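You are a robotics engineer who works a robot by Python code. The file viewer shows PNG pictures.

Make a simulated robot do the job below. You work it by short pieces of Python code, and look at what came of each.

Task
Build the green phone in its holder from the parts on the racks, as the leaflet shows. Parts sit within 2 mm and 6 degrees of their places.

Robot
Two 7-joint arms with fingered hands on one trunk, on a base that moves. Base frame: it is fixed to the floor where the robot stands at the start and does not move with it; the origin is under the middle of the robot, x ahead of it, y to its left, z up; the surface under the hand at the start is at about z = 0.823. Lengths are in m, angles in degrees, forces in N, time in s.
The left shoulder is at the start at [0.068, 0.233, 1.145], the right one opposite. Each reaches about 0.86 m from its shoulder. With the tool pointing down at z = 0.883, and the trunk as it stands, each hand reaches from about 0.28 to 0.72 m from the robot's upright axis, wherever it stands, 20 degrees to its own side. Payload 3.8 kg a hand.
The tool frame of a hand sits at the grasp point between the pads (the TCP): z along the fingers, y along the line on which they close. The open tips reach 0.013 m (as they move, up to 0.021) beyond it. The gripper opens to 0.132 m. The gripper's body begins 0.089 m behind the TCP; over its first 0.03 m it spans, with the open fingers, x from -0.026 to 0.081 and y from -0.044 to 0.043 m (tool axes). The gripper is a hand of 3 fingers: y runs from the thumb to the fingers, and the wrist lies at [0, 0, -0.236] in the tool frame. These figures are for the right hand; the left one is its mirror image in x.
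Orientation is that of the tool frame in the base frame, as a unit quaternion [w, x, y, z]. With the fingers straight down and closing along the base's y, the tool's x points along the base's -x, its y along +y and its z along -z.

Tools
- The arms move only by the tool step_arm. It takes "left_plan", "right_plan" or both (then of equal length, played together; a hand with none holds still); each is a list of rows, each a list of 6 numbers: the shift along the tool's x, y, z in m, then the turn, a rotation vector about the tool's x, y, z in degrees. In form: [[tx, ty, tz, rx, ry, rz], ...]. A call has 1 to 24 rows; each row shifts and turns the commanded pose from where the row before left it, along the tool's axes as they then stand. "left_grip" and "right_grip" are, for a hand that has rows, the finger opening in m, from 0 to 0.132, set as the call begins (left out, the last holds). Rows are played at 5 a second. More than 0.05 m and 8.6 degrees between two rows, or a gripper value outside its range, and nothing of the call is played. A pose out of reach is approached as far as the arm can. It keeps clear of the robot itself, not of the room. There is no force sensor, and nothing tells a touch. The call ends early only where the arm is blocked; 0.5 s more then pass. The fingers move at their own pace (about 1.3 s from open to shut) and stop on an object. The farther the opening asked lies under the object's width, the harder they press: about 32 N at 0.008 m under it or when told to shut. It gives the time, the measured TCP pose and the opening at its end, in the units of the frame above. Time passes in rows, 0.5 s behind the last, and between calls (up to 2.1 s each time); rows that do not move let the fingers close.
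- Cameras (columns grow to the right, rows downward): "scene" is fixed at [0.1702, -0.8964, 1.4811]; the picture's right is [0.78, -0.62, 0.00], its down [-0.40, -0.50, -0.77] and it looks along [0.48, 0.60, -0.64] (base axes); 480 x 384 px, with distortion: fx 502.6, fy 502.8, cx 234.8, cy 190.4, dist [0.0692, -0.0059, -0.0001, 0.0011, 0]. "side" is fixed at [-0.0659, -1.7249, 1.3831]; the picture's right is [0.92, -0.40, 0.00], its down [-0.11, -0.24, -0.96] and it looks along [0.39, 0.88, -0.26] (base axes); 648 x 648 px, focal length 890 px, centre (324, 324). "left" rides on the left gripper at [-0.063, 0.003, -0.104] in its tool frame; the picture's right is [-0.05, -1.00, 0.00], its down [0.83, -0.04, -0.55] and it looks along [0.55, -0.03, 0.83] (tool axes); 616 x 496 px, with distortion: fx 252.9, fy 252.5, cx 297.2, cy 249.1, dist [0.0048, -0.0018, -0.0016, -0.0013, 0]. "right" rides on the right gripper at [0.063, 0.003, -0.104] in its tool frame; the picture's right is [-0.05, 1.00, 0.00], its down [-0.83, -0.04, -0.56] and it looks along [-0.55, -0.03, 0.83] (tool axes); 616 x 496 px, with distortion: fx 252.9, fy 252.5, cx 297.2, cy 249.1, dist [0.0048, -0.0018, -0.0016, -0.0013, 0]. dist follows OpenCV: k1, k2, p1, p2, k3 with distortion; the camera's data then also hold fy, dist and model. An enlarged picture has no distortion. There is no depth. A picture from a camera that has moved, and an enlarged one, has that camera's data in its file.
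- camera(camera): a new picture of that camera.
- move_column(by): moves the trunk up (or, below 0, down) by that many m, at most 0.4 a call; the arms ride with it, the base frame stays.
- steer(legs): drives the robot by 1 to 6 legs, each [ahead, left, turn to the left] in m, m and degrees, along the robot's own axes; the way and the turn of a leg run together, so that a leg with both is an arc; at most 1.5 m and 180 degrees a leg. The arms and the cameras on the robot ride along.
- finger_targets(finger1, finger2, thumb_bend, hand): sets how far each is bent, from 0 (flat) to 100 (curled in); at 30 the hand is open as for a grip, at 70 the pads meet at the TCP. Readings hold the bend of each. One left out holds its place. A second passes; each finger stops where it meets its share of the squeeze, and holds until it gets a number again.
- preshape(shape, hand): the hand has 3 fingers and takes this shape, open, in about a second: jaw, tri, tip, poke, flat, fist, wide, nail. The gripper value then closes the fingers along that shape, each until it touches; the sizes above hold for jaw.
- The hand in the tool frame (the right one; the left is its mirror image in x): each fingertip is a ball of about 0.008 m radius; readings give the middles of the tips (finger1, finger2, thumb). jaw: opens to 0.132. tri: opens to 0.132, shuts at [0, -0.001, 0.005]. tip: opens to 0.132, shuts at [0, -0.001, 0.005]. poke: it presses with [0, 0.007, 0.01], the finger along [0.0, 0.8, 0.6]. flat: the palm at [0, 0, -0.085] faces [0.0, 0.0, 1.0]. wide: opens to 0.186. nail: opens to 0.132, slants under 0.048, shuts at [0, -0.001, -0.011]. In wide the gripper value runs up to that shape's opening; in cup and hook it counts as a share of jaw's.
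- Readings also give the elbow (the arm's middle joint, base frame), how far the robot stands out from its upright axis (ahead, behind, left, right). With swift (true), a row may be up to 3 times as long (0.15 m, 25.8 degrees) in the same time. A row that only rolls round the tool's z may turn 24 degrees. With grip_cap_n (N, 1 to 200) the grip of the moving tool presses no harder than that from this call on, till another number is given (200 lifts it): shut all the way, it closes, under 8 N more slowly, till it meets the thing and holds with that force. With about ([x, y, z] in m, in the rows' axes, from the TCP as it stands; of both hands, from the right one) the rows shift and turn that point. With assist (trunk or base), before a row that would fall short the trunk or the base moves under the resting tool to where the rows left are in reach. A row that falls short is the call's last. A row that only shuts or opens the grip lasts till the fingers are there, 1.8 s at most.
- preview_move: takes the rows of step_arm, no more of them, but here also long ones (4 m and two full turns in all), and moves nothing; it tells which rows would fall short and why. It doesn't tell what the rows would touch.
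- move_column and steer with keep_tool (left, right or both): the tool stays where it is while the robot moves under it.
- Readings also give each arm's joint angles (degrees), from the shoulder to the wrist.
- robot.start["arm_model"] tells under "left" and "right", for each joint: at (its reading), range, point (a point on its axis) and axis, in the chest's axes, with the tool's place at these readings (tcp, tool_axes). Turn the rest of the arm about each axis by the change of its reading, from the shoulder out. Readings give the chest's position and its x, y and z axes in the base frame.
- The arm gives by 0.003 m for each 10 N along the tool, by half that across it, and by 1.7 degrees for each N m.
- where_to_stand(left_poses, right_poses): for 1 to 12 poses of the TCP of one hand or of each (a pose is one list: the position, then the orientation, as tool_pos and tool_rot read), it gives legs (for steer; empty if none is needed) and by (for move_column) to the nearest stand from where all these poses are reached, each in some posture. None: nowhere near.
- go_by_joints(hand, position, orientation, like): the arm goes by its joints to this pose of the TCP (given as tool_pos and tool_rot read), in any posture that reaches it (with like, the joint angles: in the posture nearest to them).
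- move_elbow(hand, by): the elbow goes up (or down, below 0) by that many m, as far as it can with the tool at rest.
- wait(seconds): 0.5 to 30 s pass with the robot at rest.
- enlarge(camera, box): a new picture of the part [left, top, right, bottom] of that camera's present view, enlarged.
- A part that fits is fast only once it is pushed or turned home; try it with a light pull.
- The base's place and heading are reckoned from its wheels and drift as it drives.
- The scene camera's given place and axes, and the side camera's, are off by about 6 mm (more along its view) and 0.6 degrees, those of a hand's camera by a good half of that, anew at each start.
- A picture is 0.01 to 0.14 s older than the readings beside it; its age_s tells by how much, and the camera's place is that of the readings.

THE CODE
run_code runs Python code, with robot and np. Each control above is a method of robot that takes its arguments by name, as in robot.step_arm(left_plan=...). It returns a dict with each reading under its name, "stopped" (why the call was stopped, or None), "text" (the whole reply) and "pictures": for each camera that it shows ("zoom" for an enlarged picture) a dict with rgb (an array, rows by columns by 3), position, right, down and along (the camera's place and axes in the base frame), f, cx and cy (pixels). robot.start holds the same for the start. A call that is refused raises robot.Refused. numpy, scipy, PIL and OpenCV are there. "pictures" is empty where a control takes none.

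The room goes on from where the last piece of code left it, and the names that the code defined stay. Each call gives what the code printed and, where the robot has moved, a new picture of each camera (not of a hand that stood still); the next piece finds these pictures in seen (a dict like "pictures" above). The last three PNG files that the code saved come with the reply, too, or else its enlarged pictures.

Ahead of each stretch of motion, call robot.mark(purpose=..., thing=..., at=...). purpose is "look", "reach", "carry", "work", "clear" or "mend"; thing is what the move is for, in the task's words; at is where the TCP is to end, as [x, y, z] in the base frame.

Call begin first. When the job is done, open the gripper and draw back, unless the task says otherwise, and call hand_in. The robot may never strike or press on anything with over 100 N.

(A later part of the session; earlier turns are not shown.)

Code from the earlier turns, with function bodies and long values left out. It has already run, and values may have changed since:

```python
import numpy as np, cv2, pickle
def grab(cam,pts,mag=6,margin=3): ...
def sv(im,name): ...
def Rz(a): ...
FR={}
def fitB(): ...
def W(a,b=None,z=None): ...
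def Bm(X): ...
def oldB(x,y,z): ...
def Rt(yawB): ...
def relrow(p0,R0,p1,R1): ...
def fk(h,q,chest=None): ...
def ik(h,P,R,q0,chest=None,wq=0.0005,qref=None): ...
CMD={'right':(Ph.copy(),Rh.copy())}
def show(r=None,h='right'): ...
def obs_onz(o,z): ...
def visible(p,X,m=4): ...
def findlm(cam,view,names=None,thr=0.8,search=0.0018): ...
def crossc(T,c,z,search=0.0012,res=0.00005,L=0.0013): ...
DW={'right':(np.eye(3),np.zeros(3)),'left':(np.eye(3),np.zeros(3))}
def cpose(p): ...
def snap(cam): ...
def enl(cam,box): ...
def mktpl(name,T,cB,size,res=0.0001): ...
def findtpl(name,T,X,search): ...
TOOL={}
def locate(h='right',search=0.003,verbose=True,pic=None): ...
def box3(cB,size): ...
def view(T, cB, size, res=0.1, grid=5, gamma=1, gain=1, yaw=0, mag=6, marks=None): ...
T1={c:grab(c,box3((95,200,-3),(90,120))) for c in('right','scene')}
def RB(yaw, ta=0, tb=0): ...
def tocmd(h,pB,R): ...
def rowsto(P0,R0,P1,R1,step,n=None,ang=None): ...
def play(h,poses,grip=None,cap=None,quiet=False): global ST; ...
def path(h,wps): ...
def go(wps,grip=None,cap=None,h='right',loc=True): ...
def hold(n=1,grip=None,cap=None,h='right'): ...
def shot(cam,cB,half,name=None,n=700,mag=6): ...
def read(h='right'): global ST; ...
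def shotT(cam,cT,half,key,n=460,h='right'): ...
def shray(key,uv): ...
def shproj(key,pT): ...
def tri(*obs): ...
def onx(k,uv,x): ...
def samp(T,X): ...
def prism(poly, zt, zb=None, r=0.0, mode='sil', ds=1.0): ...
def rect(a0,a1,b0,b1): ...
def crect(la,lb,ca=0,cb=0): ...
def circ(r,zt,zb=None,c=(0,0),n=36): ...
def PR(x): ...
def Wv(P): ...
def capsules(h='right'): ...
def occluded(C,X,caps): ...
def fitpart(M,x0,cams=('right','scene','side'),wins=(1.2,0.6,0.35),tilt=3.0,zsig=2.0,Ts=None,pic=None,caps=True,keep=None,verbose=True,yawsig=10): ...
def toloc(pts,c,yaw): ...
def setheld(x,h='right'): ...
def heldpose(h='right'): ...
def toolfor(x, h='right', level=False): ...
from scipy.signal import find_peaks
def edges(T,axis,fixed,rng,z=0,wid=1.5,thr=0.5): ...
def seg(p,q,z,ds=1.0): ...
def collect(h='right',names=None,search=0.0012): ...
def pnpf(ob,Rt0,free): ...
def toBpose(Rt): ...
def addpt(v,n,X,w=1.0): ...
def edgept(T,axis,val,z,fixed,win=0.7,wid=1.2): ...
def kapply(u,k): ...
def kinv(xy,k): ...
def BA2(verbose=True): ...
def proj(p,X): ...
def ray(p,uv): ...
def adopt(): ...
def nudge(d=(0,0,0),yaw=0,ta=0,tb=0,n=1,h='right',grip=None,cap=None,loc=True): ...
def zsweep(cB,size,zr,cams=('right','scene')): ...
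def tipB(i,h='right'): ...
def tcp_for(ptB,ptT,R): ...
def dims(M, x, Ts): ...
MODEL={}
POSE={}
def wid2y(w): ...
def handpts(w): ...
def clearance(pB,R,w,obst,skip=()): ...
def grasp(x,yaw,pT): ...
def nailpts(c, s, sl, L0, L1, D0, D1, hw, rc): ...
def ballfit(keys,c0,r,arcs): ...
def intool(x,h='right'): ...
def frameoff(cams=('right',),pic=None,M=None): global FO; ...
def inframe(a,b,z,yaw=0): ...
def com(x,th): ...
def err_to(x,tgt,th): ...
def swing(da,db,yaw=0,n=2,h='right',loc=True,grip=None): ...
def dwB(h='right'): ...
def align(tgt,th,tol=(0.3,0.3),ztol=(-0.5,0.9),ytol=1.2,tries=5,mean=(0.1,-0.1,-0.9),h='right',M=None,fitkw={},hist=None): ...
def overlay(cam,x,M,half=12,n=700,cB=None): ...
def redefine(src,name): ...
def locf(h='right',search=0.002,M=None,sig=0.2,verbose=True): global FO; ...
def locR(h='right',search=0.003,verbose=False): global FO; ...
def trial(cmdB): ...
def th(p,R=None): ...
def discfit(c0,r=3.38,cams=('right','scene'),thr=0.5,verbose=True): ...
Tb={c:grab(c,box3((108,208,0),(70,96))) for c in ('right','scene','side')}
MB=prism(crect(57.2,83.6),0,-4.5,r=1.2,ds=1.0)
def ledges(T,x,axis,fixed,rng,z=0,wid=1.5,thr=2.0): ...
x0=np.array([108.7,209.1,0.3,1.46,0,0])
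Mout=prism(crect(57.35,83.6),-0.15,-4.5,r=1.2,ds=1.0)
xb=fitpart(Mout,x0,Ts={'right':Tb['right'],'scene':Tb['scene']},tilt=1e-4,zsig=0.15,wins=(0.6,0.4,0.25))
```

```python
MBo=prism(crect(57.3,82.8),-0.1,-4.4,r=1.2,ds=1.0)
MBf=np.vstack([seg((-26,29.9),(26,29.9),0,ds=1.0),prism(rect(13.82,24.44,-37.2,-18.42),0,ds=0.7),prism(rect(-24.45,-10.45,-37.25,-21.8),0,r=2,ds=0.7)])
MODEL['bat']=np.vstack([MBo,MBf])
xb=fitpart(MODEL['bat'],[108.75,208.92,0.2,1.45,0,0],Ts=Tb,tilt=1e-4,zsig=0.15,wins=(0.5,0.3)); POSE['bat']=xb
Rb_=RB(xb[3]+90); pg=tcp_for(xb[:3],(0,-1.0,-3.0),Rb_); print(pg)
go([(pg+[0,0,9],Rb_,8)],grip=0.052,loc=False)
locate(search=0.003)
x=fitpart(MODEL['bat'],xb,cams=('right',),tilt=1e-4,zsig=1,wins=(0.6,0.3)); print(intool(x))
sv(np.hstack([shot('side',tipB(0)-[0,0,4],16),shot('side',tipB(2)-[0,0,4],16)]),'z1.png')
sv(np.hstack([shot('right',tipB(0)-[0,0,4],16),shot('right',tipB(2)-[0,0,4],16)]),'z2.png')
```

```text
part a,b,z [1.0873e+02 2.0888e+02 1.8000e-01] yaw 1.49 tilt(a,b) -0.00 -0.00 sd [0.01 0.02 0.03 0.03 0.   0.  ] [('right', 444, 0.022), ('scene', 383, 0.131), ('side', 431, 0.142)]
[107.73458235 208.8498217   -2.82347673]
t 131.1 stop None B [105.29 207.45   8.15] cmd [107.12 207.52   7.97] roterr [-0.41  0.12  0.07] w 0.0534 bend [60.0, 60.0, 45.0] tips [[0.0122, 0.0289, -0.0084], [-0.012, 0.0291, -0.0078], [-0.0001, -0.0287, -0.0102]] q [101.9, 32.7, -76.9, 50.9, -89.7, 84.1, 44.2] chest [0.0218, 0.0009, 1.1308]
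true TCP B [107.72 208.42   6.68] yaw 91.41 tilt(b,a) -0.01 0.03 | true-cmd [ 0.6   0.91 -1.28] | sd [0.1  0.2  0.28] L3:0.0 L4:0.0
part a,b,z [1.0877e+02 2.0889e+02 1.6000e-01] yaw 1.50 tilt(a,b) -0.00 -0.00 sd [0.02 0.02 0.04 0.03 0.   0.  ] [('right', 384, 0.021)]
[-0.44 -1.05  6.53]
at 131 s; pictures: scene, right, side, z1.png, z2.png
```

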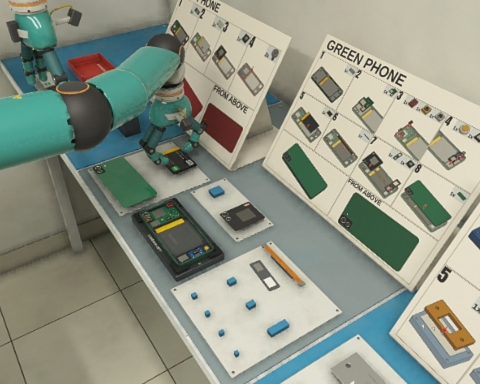

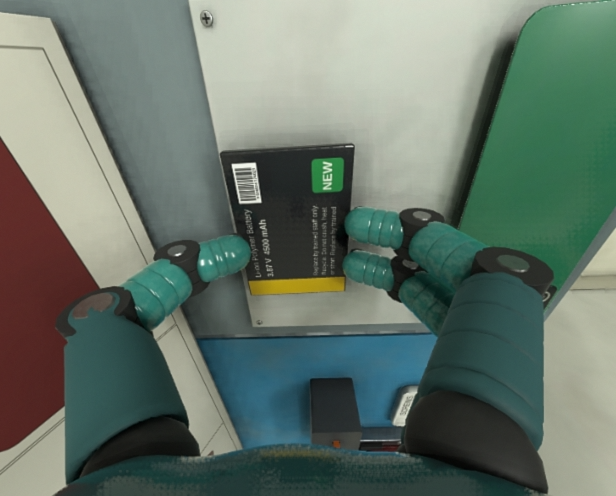

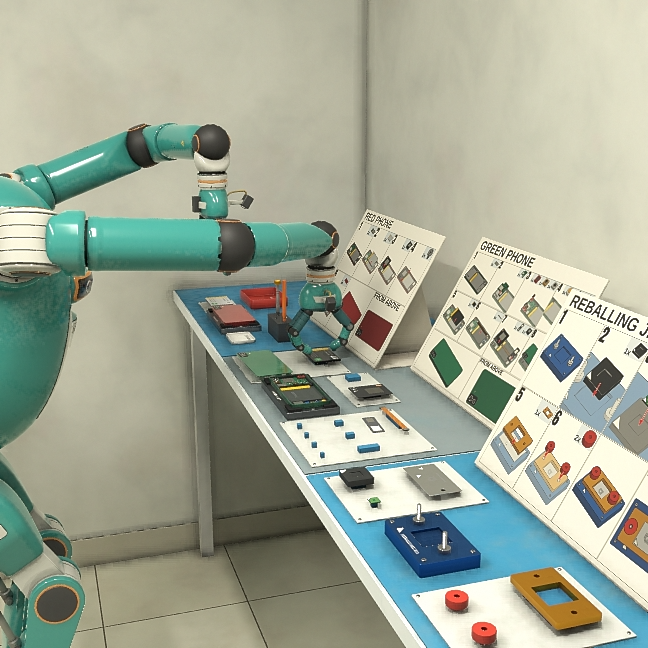

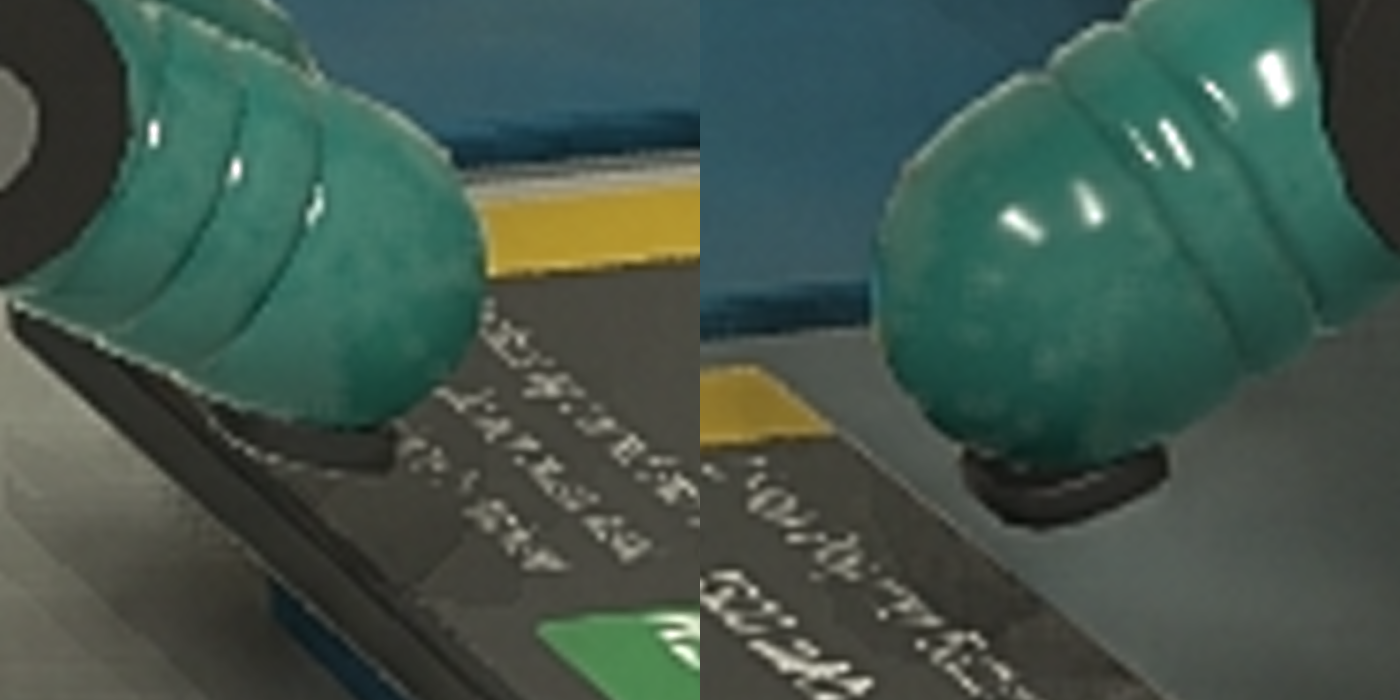

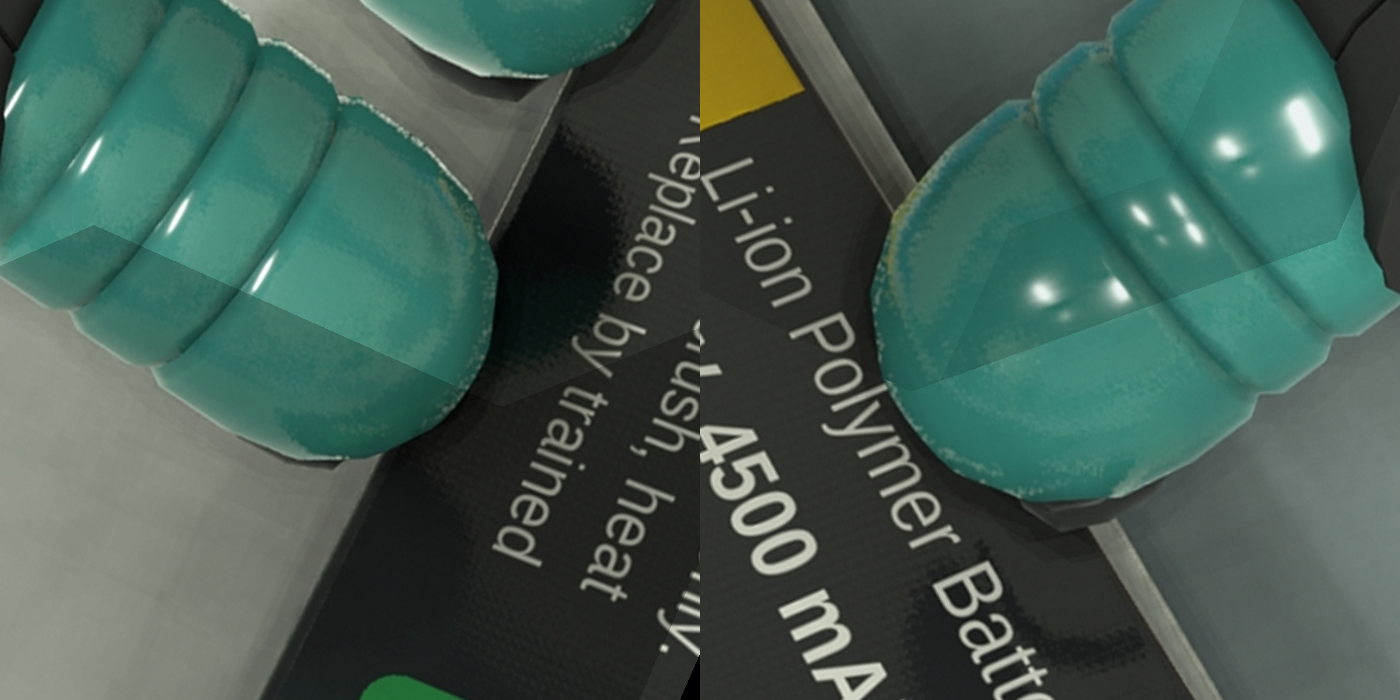

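```python
pg=tcp_for(xb[:3],(0,-0.3,-0.3),Rb_); print(pg)
go([(pg+[0,0,6.8],Rb_,8),(pg+[0,0,3],Rb_,4),(pg,Rb_,3)],grip=0.057,cap=200,loc=False)
locate(search=0.003)
x=fitpart(MODEL['bat'],xb,cams=('right',),tilt=1e-4,zsig=1,wins=(0.6,0.3)); print(intool(x))
sv(np.hstack([shot('side',tipB(0)-[0,0,4],16),shot('side',tipB(2)-[0,0,4],16)]),'z1.png')
```

```text
[ 1.08434345e+02  2.08868030e+02 -1.23476726e-01]
t 132.1 stop None B [106.04 207.03   0.95] cmd [107.83 207.96   1.16] roterr [-0.4   0.1   0.15] w 0.0563 bend [55.0, 55.0, 42.0] tips [[0.012, 0.0368, -0.0046], [-0.0122, 0.0362, -0.0051], [0.0001, -0.0367, -0.0062]] q [101.4, 32.4, -77.1, 50.5, -89.9, 83.5, 44.0] chest [0.0218, 0.0009, 1.1308]
true TCP B [1.0791e+02 2.0813e+02 3.0000e-02] yaw 91.41 tilt(b,a) 0.00 0.02 | true-cmd [ 0.08  0.17 -1.13] | sd [0.09 0.18 0.28] L3:0.0 L4:0.0
part a,b,z [1.0879e+02 2.0895e+02 7.0000e-02] yaw 1.50 tilt(a,b) -0.00 -0.00 sd [0.01 0.03 0.03 0.03 0.   0.  ] [('right', 437, 0.026)]
[-0.8  -0.89 -0.03]
at 132 s; pictures: scene, right, side, z1.png
```

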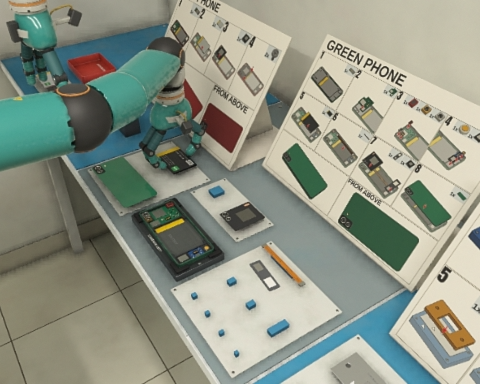

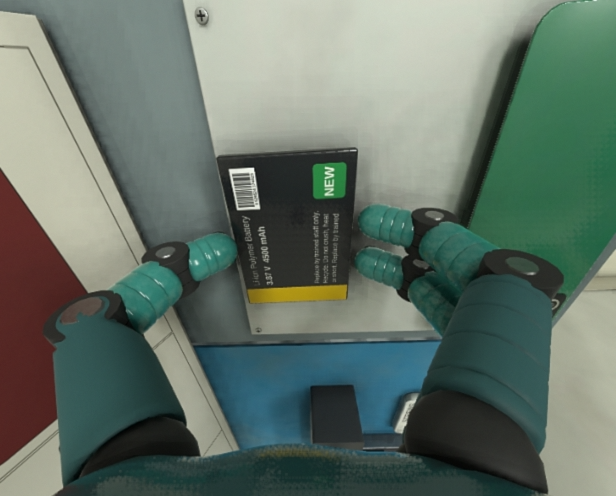

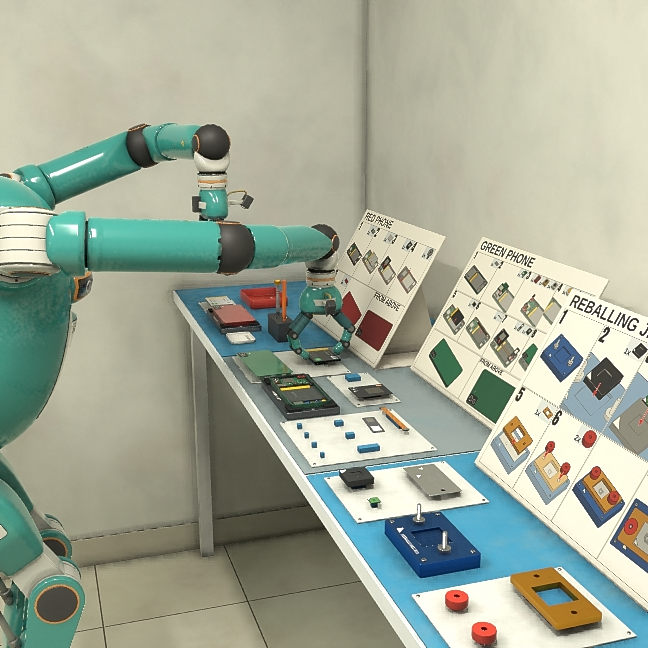

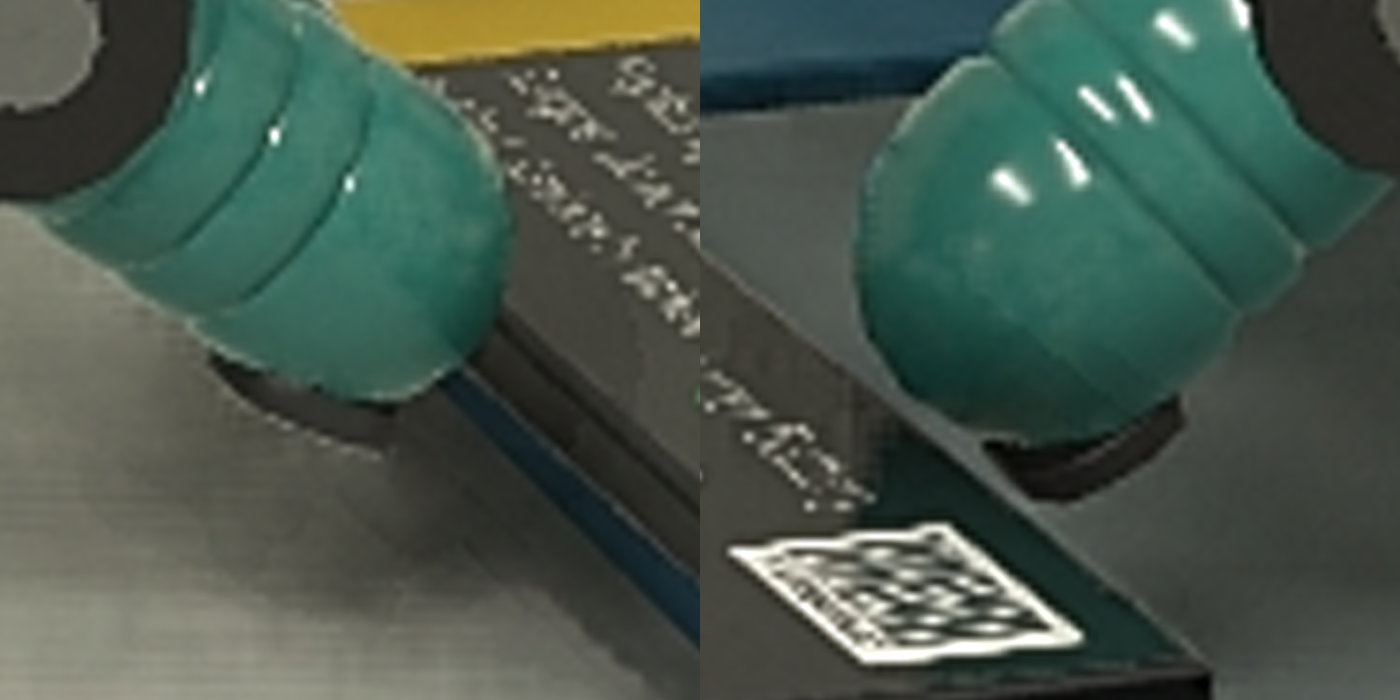

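```python
hold(1,grip=0.0,cap=7)
locate(search=0.003)
x=fitpart(MODEL['bat'],xb,tilt=2,zsig=1,wins=(1.2,0.6,0.3),pic='z2.png'); print(intool(x))
sv(np.hstack([shot('side',tipB(0)-[0,0,4],16),shot('side',tipB(2)-[0,0,4],16)]),'z1.png')
```

```text
t 135.0 stop None B [105.93 207.12   0.85] cmd [107.83 207.96   1.16] roterr [-0.4   0.1   0.15] w 0.0 bend [76.0, 76.0, 88.0] tips [[0.0121, 0.0038, -0.0109], [-0.0113, 0.0043, -0.0112], [0.0002, -0.0083, -0.0129]] q [101.4, 32.4, -77.1, 50.5, -89.9, 83.5, 44.0] chest [0.0218, 0.0009, 1.1308]
true TCP B [ 1.0798e+02  2.0806e+02 -3.0000e-02] yaw 91.48 tilt(b,a) 0.39 0.26 | true-cmd [ 0.15  0.09 -1.19] | sd [0.07 0.08 0.14] L3:0.4 L4:0.6 C1:0.6 C2:0.6
part a,b,z [1.0852e+02 2.0873e+02 1.4000e-01] yaw 1.51 tilt(a,b) 0.09 0.13 sd [0.02 0.03 0.03 0.04 0.04 0.08] [('right', 320, 0.027), ('scene', 323, 0.198), ('side', 332, 0.202)]
[-0.66 -0.56 -0.16]
at 135 s; pictures: scene, right, side, z2.png, z1.png
```

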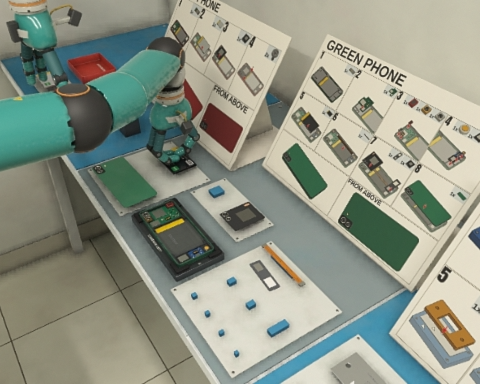

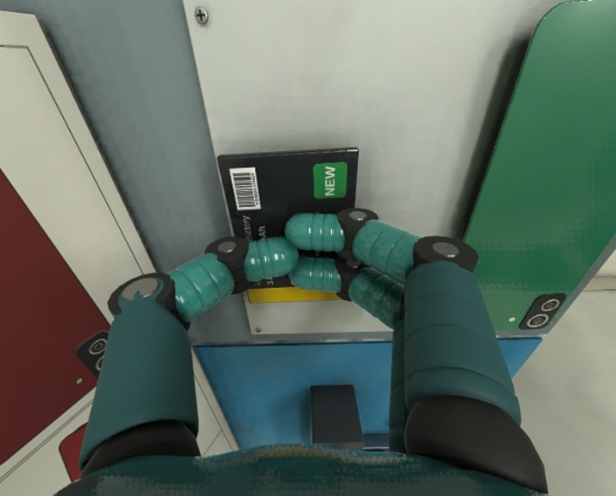

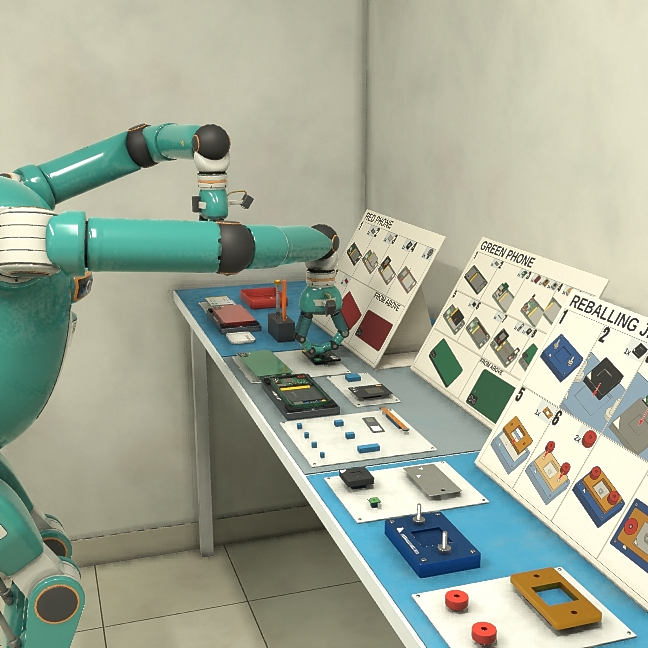

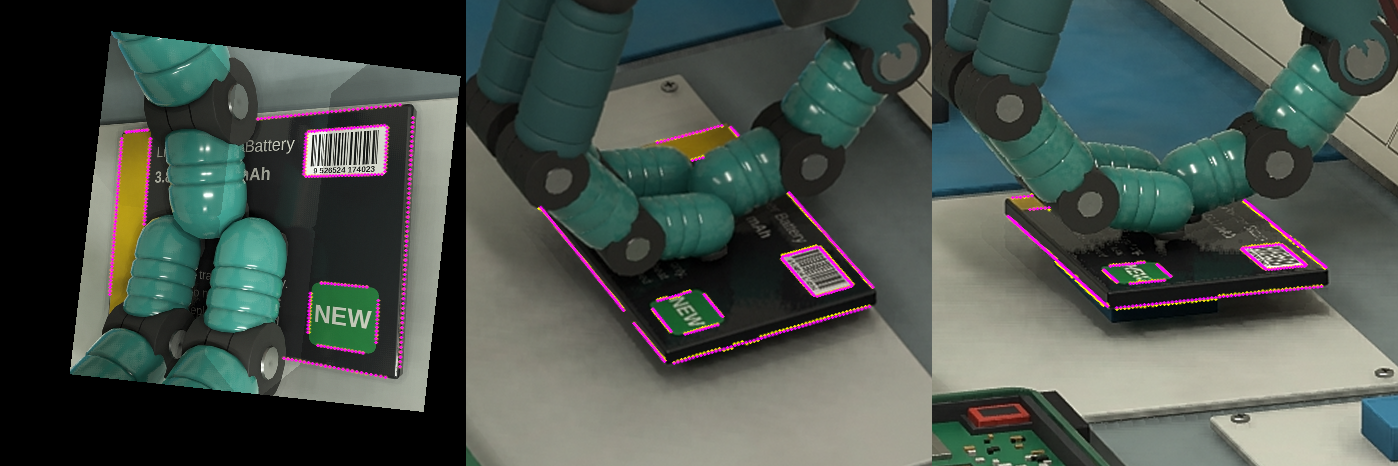

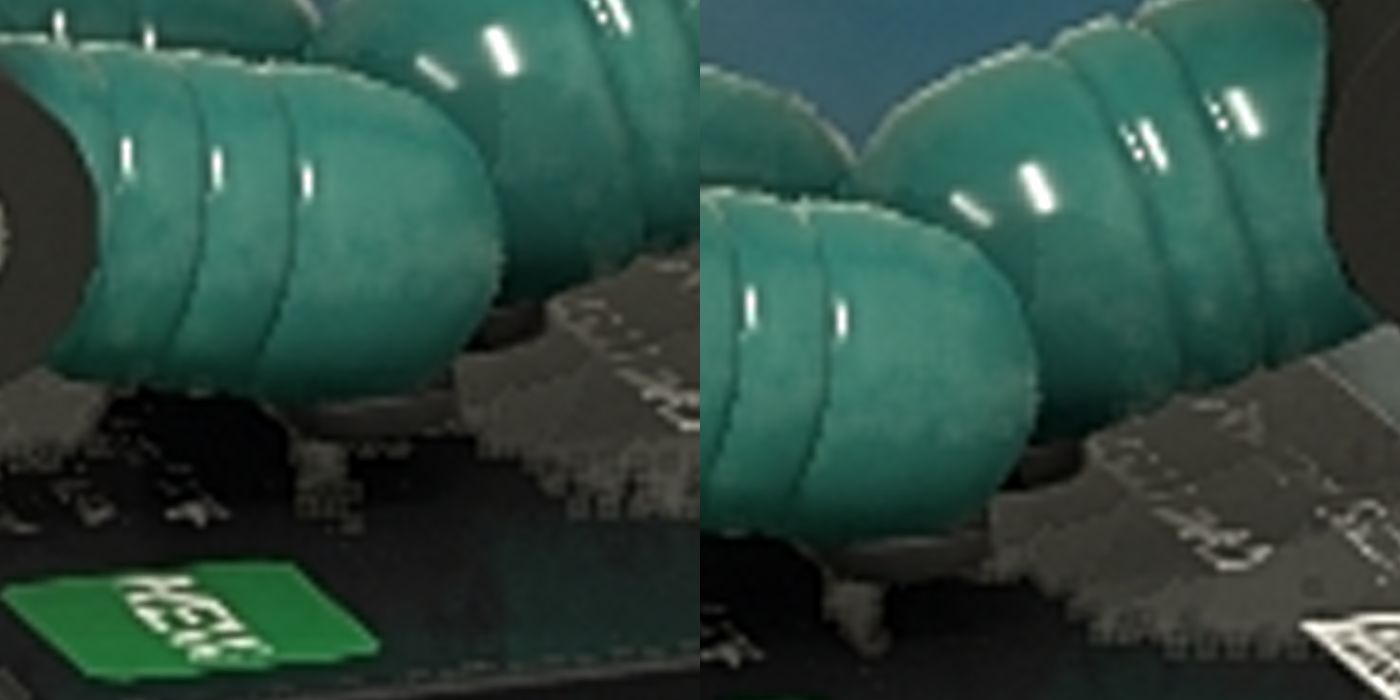

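```python
xb=x.copy(); xb[4:]=0; POSE['bat']=xb
pg=tcp_for(xb[:3],(0,-0.3,-1.2),Rb_); print(pg)
robot.mark(purpose='mend',thing='battery',at=[float(v) for v in W(pg)])
DW['right']=(DW['right'][0],Rz(FR['yaw'])@np.array([0.3,0.4,-1.2])/1000)
go([(pg+[0,0,8],Rb_,9)],loc=False)
go([(pg+[0,0,8.5],Rb_,9),(pg+[0,0,8.5],Rb_,9),(pg+[0,0,8],Rb_,9),(pg+[0,0,3],Rb_,5),(pg,Rb_,3)],grip=0.058,cap=200,loc=False)
locate(search=0.003)
x=fitpart(MODEL['bat'],xb,cams=('right',),tilt=1e-4,zsig=1,wins=(0.6,0.3)); print(intool(x))
sv(np.hstack([shot('side',tipB(0)-[0,0,4],16),shot('side',tipB(2)-[0,0,4],16)]),'z1.png')
```

```text
[108.22203725 208.72446397  -1.06175719]
t 135.6 stop None B [107.18 208.66   7.95] cmd [107.92 208.32   8.14] roterr [-0.2   0.05  0.24] w 0.0 bend [77.0, 77.0, 89.0] tips [[0.012, 0.0016, -0.0125], [-0.0121, 0.0022, -0.0119], [-0.0007, -0.0061, -0.0127]] q [102.0, 32.7, -77.1, 51.2, -90.0, 83.9, 44.6] chest [0.0217, 0.0009, 1.1309]
t 137.3 stop None B [105.27 207.65   0.55] cmd [1.0792e+02 2.0832e+02 1.4000e-01] roterr [-0.2   0.05  0.24] w 0.0575 bend [54.0, 54.0, 42.0] tips [[0.0119, 0.0371, -0.0043], [-0.0121, 0.0366, -0.0042], [0.0006, -0.0381, -0.0054]] q [101.4, 32.5, -77.3, 51.2, -90.3, 83.3, 44.7] chest [0.0219, 0.0009, 1.1308]
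true TCP B [107.72 208.59  -0.65] yaw 91.46 tilt(b,a) -0.00 0.02 | true-cmd [-0.2   0.26 -0.79] | sd [0.08 0.18 0.28] L3:0.0 L4:0.0
part a,b,z [1.0856e+02 2.0868e+02 1.1000e-01] yaw 1.47 tilt(a,b) 0.00 0.00 sd [0.01 0.03 0.04 0.03 0.   0.  ] [('right', 444, 0.05)]
[-0.07 -0.84 -0.76]
at 137 s; pictures: scene, right, side, z1.png
```

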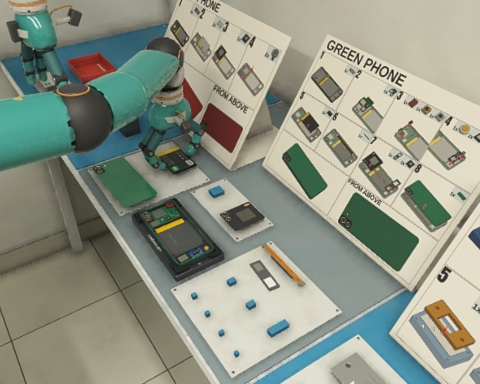

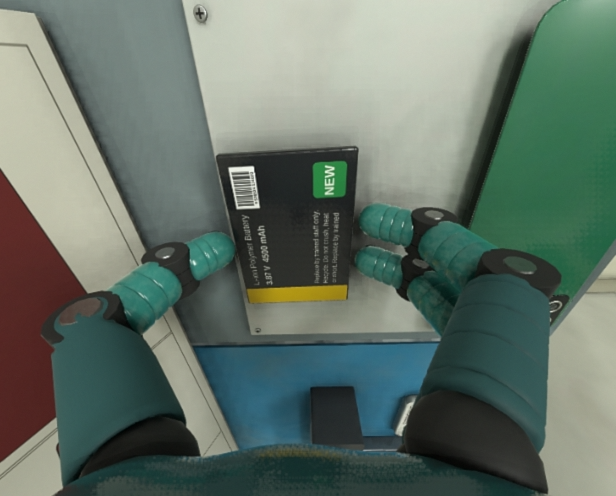

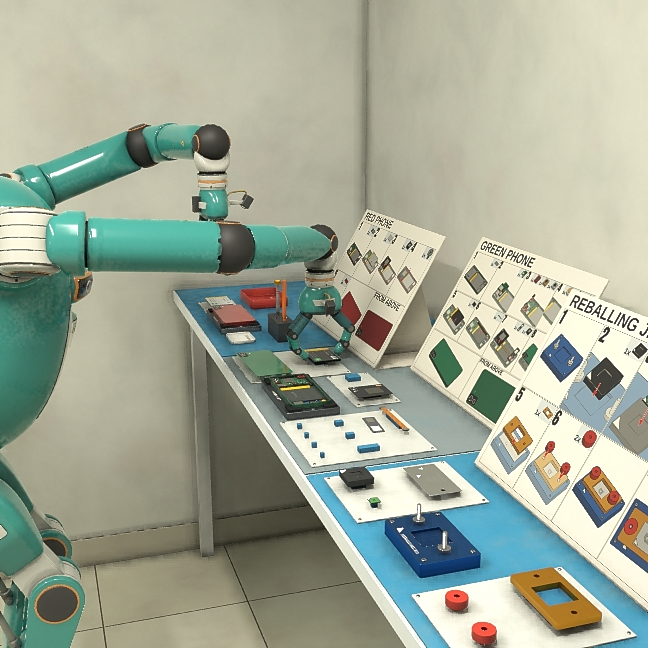

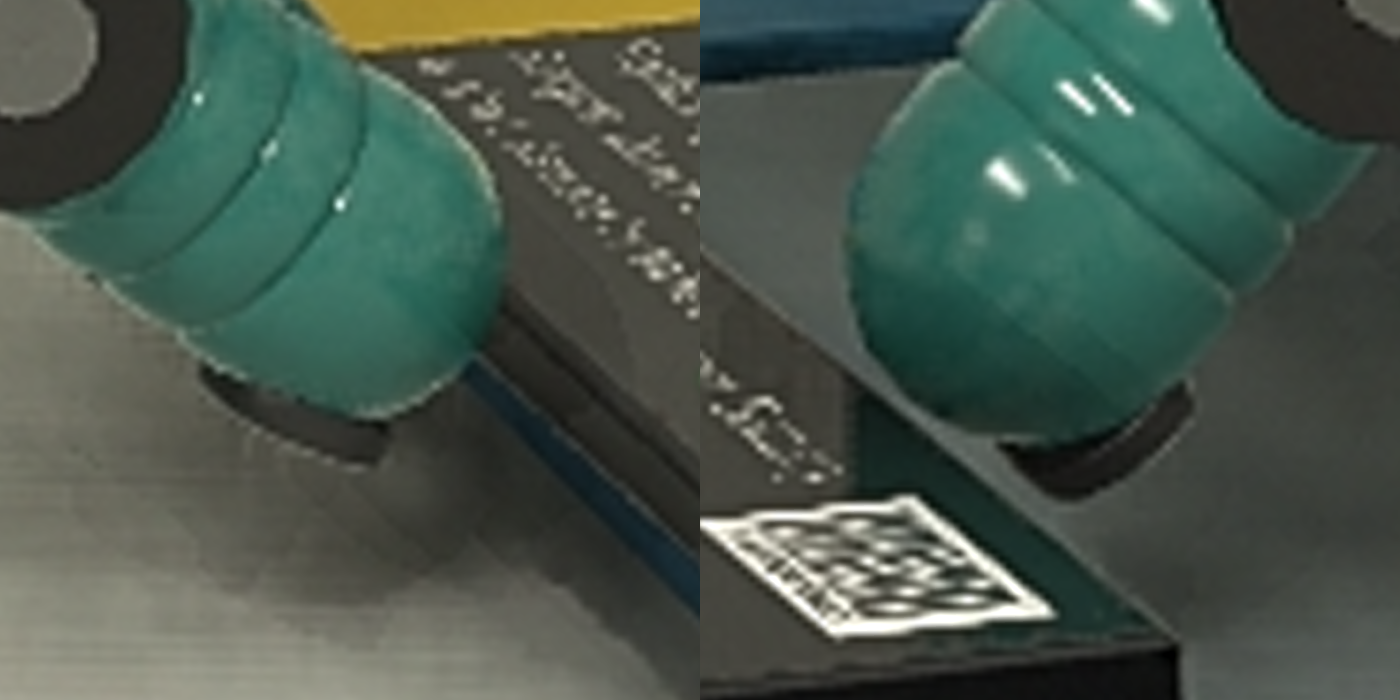

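```python
nudge((0.4,0,-1.1),n=2,grip=0.052,cap=8,loc=False)
locate(search=0.003)
x=fitpart(MODEL['bat'],xb,tilt=2,zsig=1,wins=(1.2,0.6,0.3)); print(intool(x))
sv(np.hstack([shot('side',tipB(0)-[0,0,4],16),shot('side',tipB(2)-[0,0,4],16)]),'z1.png')
sv(np.hstack([shot('scene',tipB(0)-[0,0,4],16),shot('scene',tipB(2)-[0,0,4],16)]),'z2.png')
```

```text
t 138.6 stop None B [106.16 208.75  -1.35] cmd [108.32 208.32  -0.96] roterr [-0.2   0.05  0.24] w 0.0542 bend [57.0, 57.0, 42.0] tips [[0.0119, 0.0331, -0.0071], [-0.0129, 0.0329, -0.0073], [-0.0003, -0.0342, -0.0079]] q [101.3, 32.3, -77.3, 50.9, -90.3, 83.2, 44.5] chest [0.0218, 0.0009, 1.1308]
true TCP B [107.99 209.15  -1.61] yaw 91.49 tilt(b,a) -0.00 0.03 | true-cmd [-0.33  0.83 -0.65] | sd [0.08 0.18 0.27] L3:0.0 L4:0.0
part a,b,z [109.52 208.63   0.52] yaw 1.51 tilt(a,b) 0.13 4.50 sd [0.02 0.02 0.03 0.03 0.04 0.07] [('right', 403, 0.033), ('scene', 373, 0.189), ('side', 366, 0.188)]
[ 0.56 -1.51 -2.14]
at 139 s; pictures: scene, right, side, z1.png, z2.png
```

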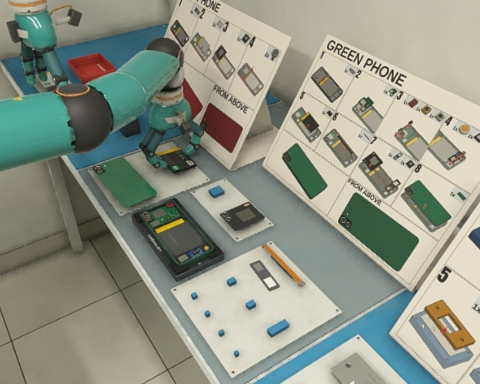

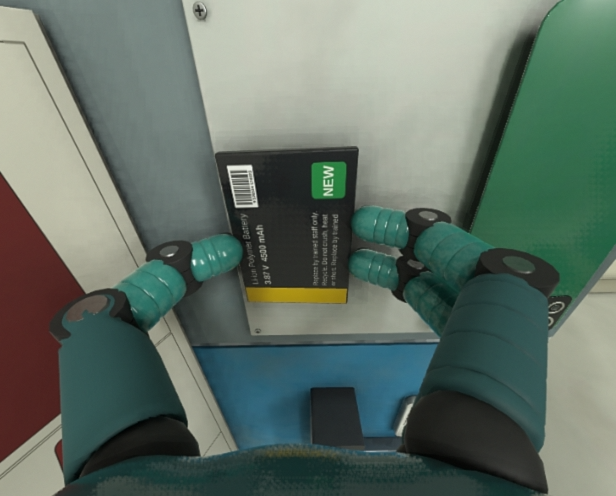

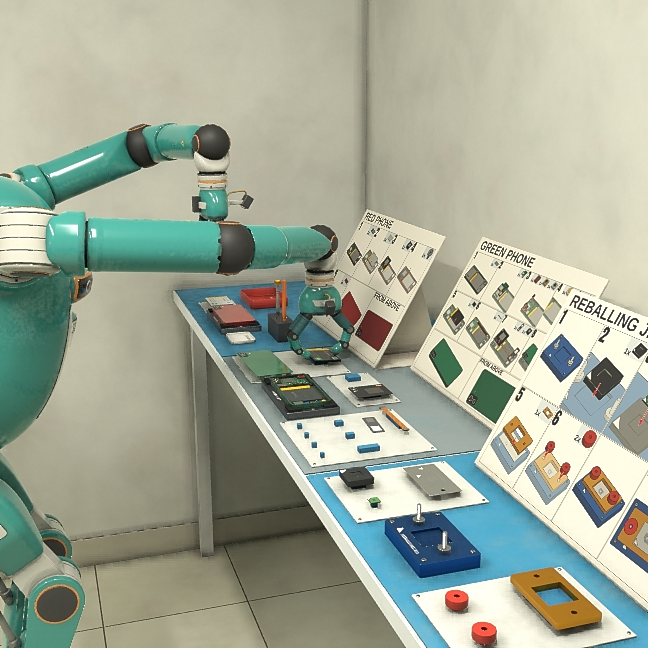

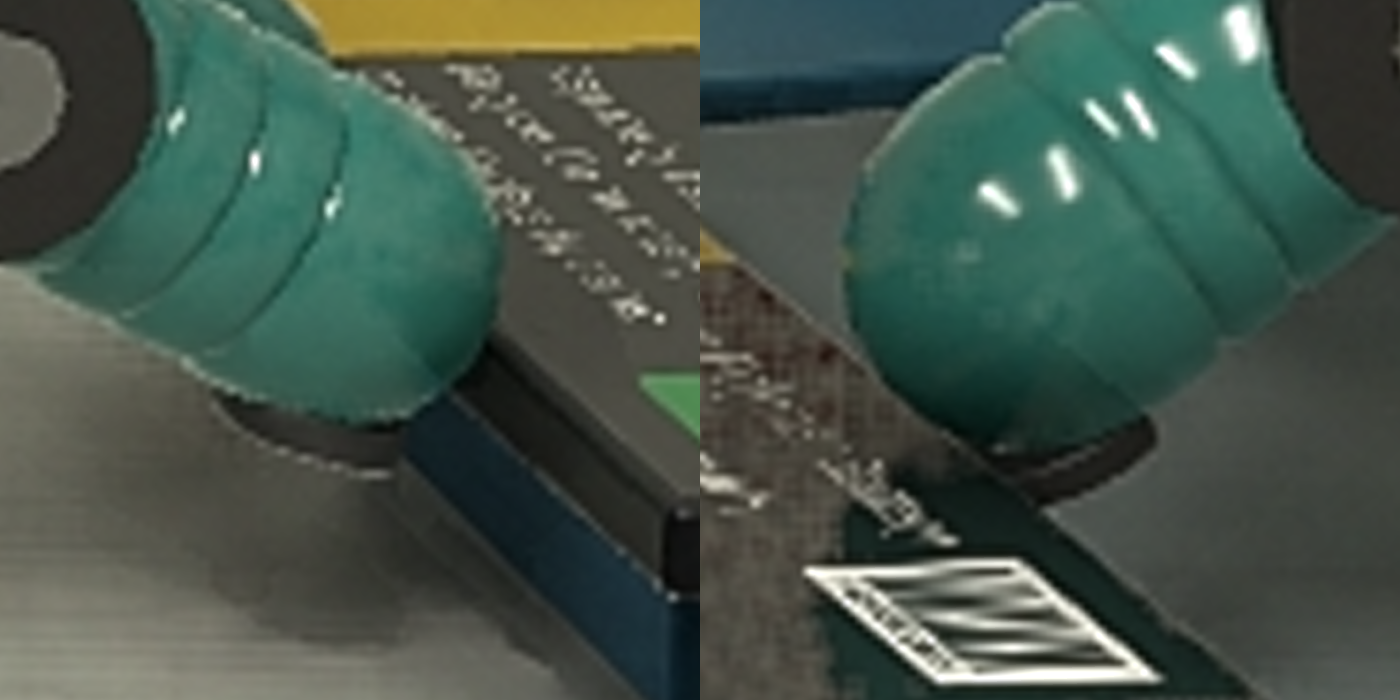

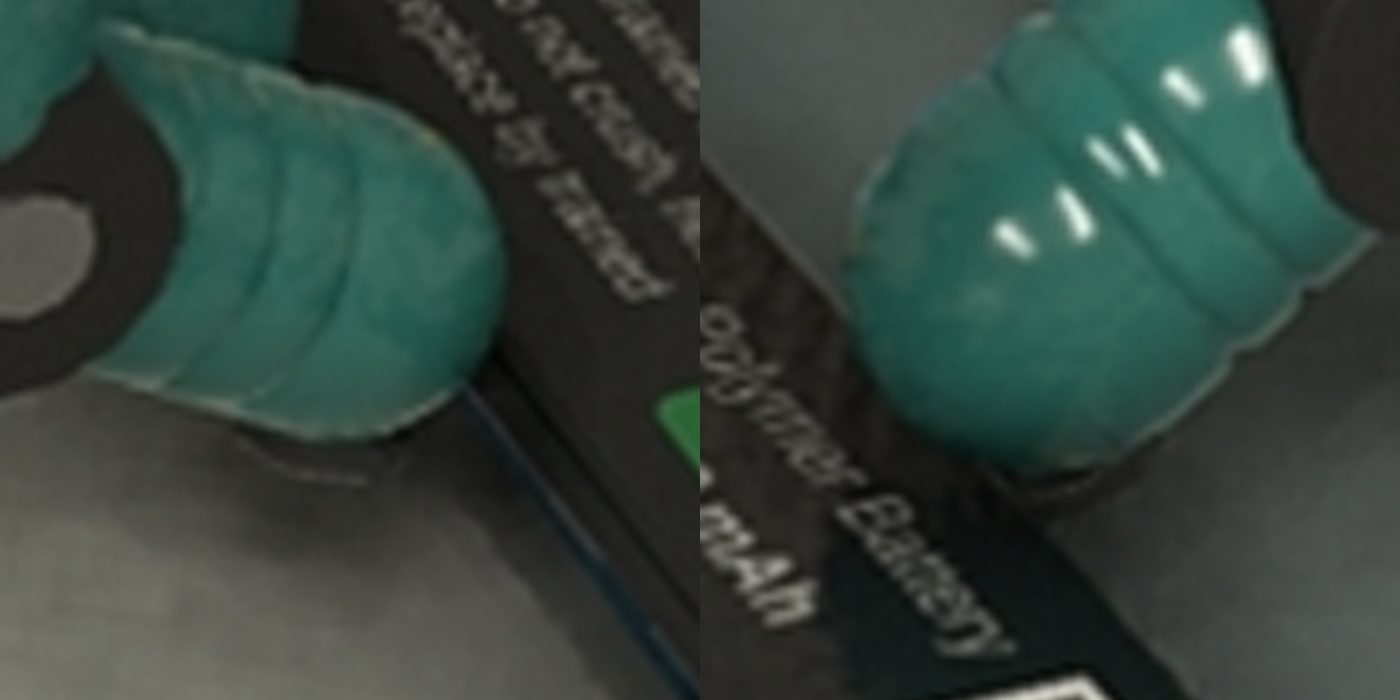

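```python
setheld(x)
robot.mark(purpose='carry',thing='battery',at=[float(v) for v in W(-1,-11,8)])
P,R=CMD['right']; play('right',[(P+[0,0,d/1000],R) for d in (1.5,4,7.5)])
locate(search=0.003)
x=fitpart(MODEL['bat'],heldpose(),tilt=4,zsig=2,wins=(2,1.2,0.6,0.3),pic='z2.png'); print(intool(x))
sv(np.hstack([shot('side',tipB(0)-[0,0,4],16),shot('side',tipB(2)-[0,0,4],16)]),'z1.png')
```

```text
in hand [ 0.56 -1.51 -2.14]
t 139.7 stop None B [106.7  208.4    7.15] cmd [108.32 208.32   6.54] roterr [-0.2   0.05  0.24] w 0.0519 bend [58.0, 58.0, 42.0] tips [[0.0124, 0.0321, -0.0073], [-0.0123, 0.0323, -0.008], [-0.0003, -0.0329, -0.0089]] q [101.9, 32.7, -77.1, 51.2, -90.1, 83.8, 44.5] chest [0.0219, 0.0009, 1.1308]
true TCP B [108.5  208.3    5.16] yaw 91.48 tilt(b,a) 0.00 -0.01 | true-cmd [ 0.18 -0.03 -1.38] | sd [0.1  0.2  0.28] L3:0.0 L4:0.0
part a,b,z [108.   207.77   6.42] yaw 1.44 tilt(a,b) 0.10 -0.64 sd [0.02 0.02 0.03 0.03 0.04 0.07] [('right', 394, 0.026), ('scene', 367, 0.195), ('side', 359, 0.189)]
[ 0.52  0.52 -1.25]
at 140 s; pictures: scene, right, side, z2.png, z1.png
```

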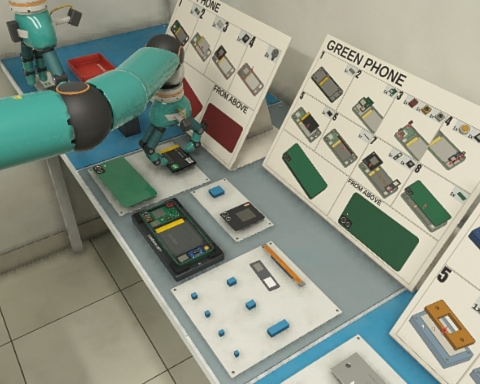

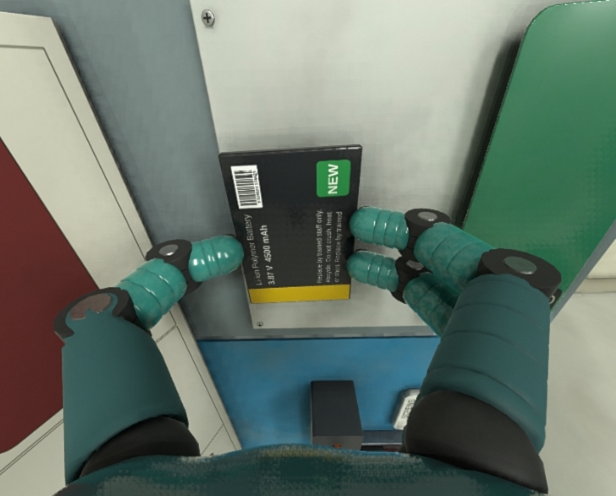

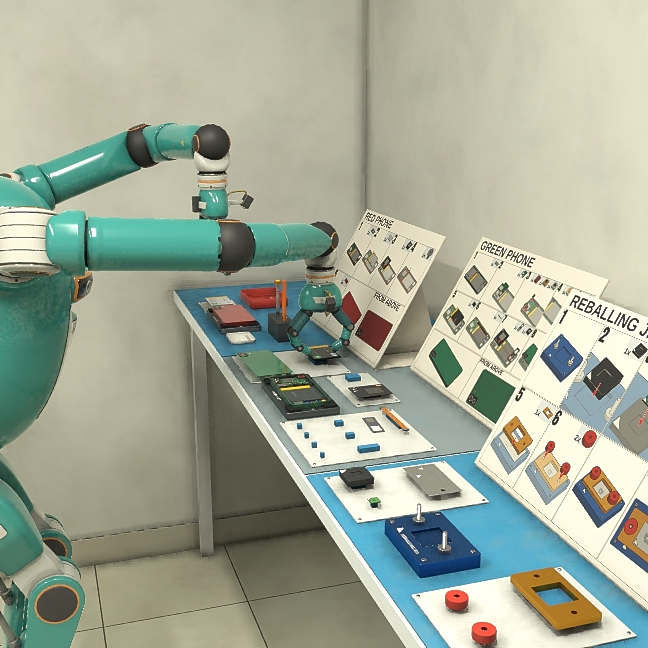

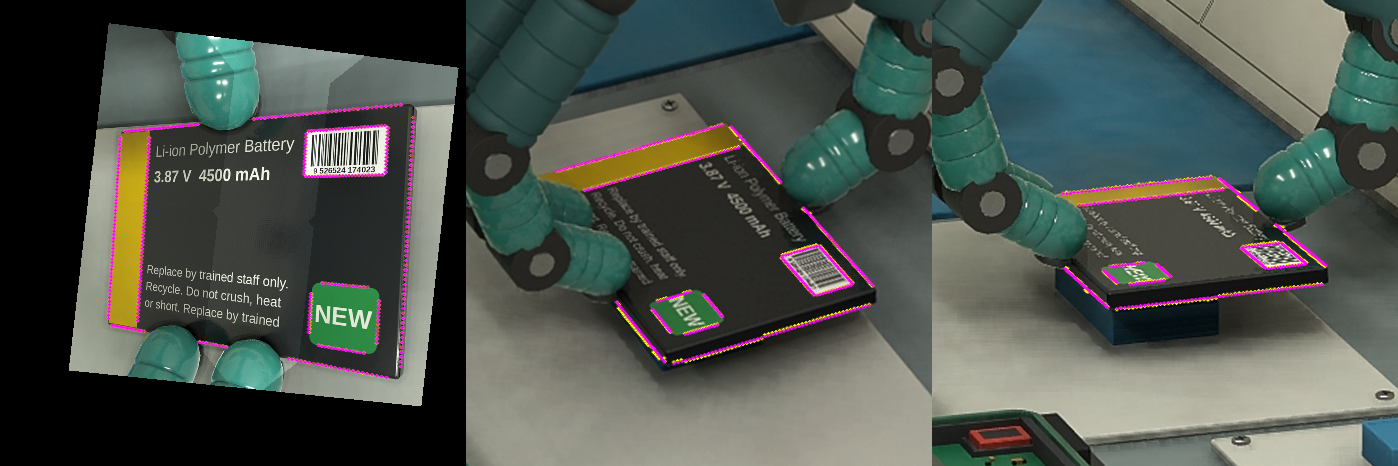

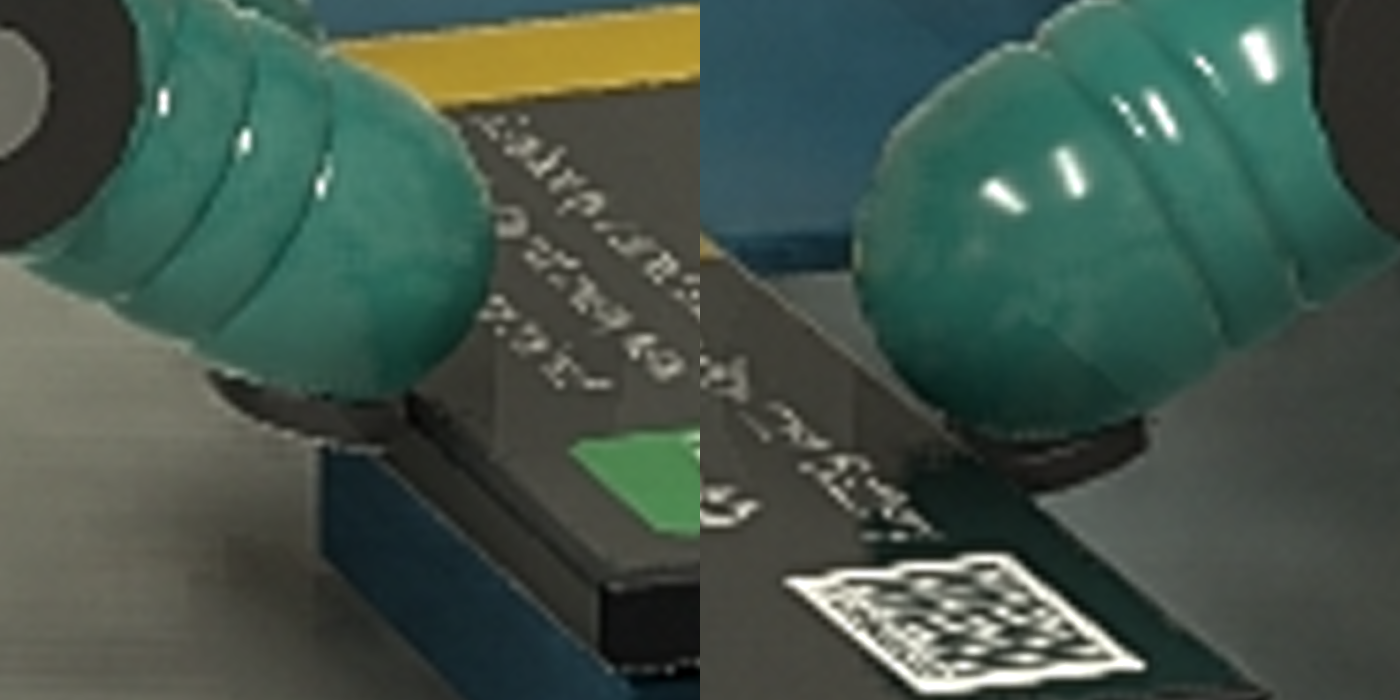

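```python
setheld(x); p0=Bm(TOOL['right'][0])
go([(p0+[0,0,4],Rb_,5),(p0+[-2,-4,10],Rb_,8),(p0+[-6,-12,14],Rb_,10)],loc=False)
locate(search=0.003)
x=fitpart(MODEL['bat'],heldpose(),tilt=4,zsig=2,wins=(1.2,0.6,0.3)); print(intool(x))
```

```text
in hand [ 0.52  0.52 -1.25]
t 140.7 stop None B [102.27 195.78  19.45] cmd [102.32 196.32  20.54] roterr [-0.2   0.06  0.24] w 0.0511 bend [57.0, 57.0, 42.0] tips [[0.012, 0.0345, -0.0075], [-0.012, 0.0338, -0.0074], [-0.0003, -0.0351, -0.0098]] q [102.1, 36.5, -76.8, 56.5, -89.7, 84.8, 46.3] chest [0.0217, 0.0006, 1.1308]
true TCP B [103.03 195.71  19.  ] yaw 91.48 tilt(b,a) -0.00 -0.02 | true-cmd [ 0.71 -0.61 -1.53] | sd [0.15 0.2  0.37] L3:0.0 L4:0.0
part a,b,z [102.52 196.21  19.24] yaw 1.76 tilt(a,b) 0.10 -0.01 sd [0.06 0.07 0.14 0.09 0.22 0.2 ] [('right', 136, 0.11), ('scene', 105, 0.368), ('side', 102, 0.321)]
[-0.52  0.5  -0.23]
at 141 s; pictures: scene, right, side, 3348_zoom.png, 3350_zoom.png, 3352_zoom.png
```

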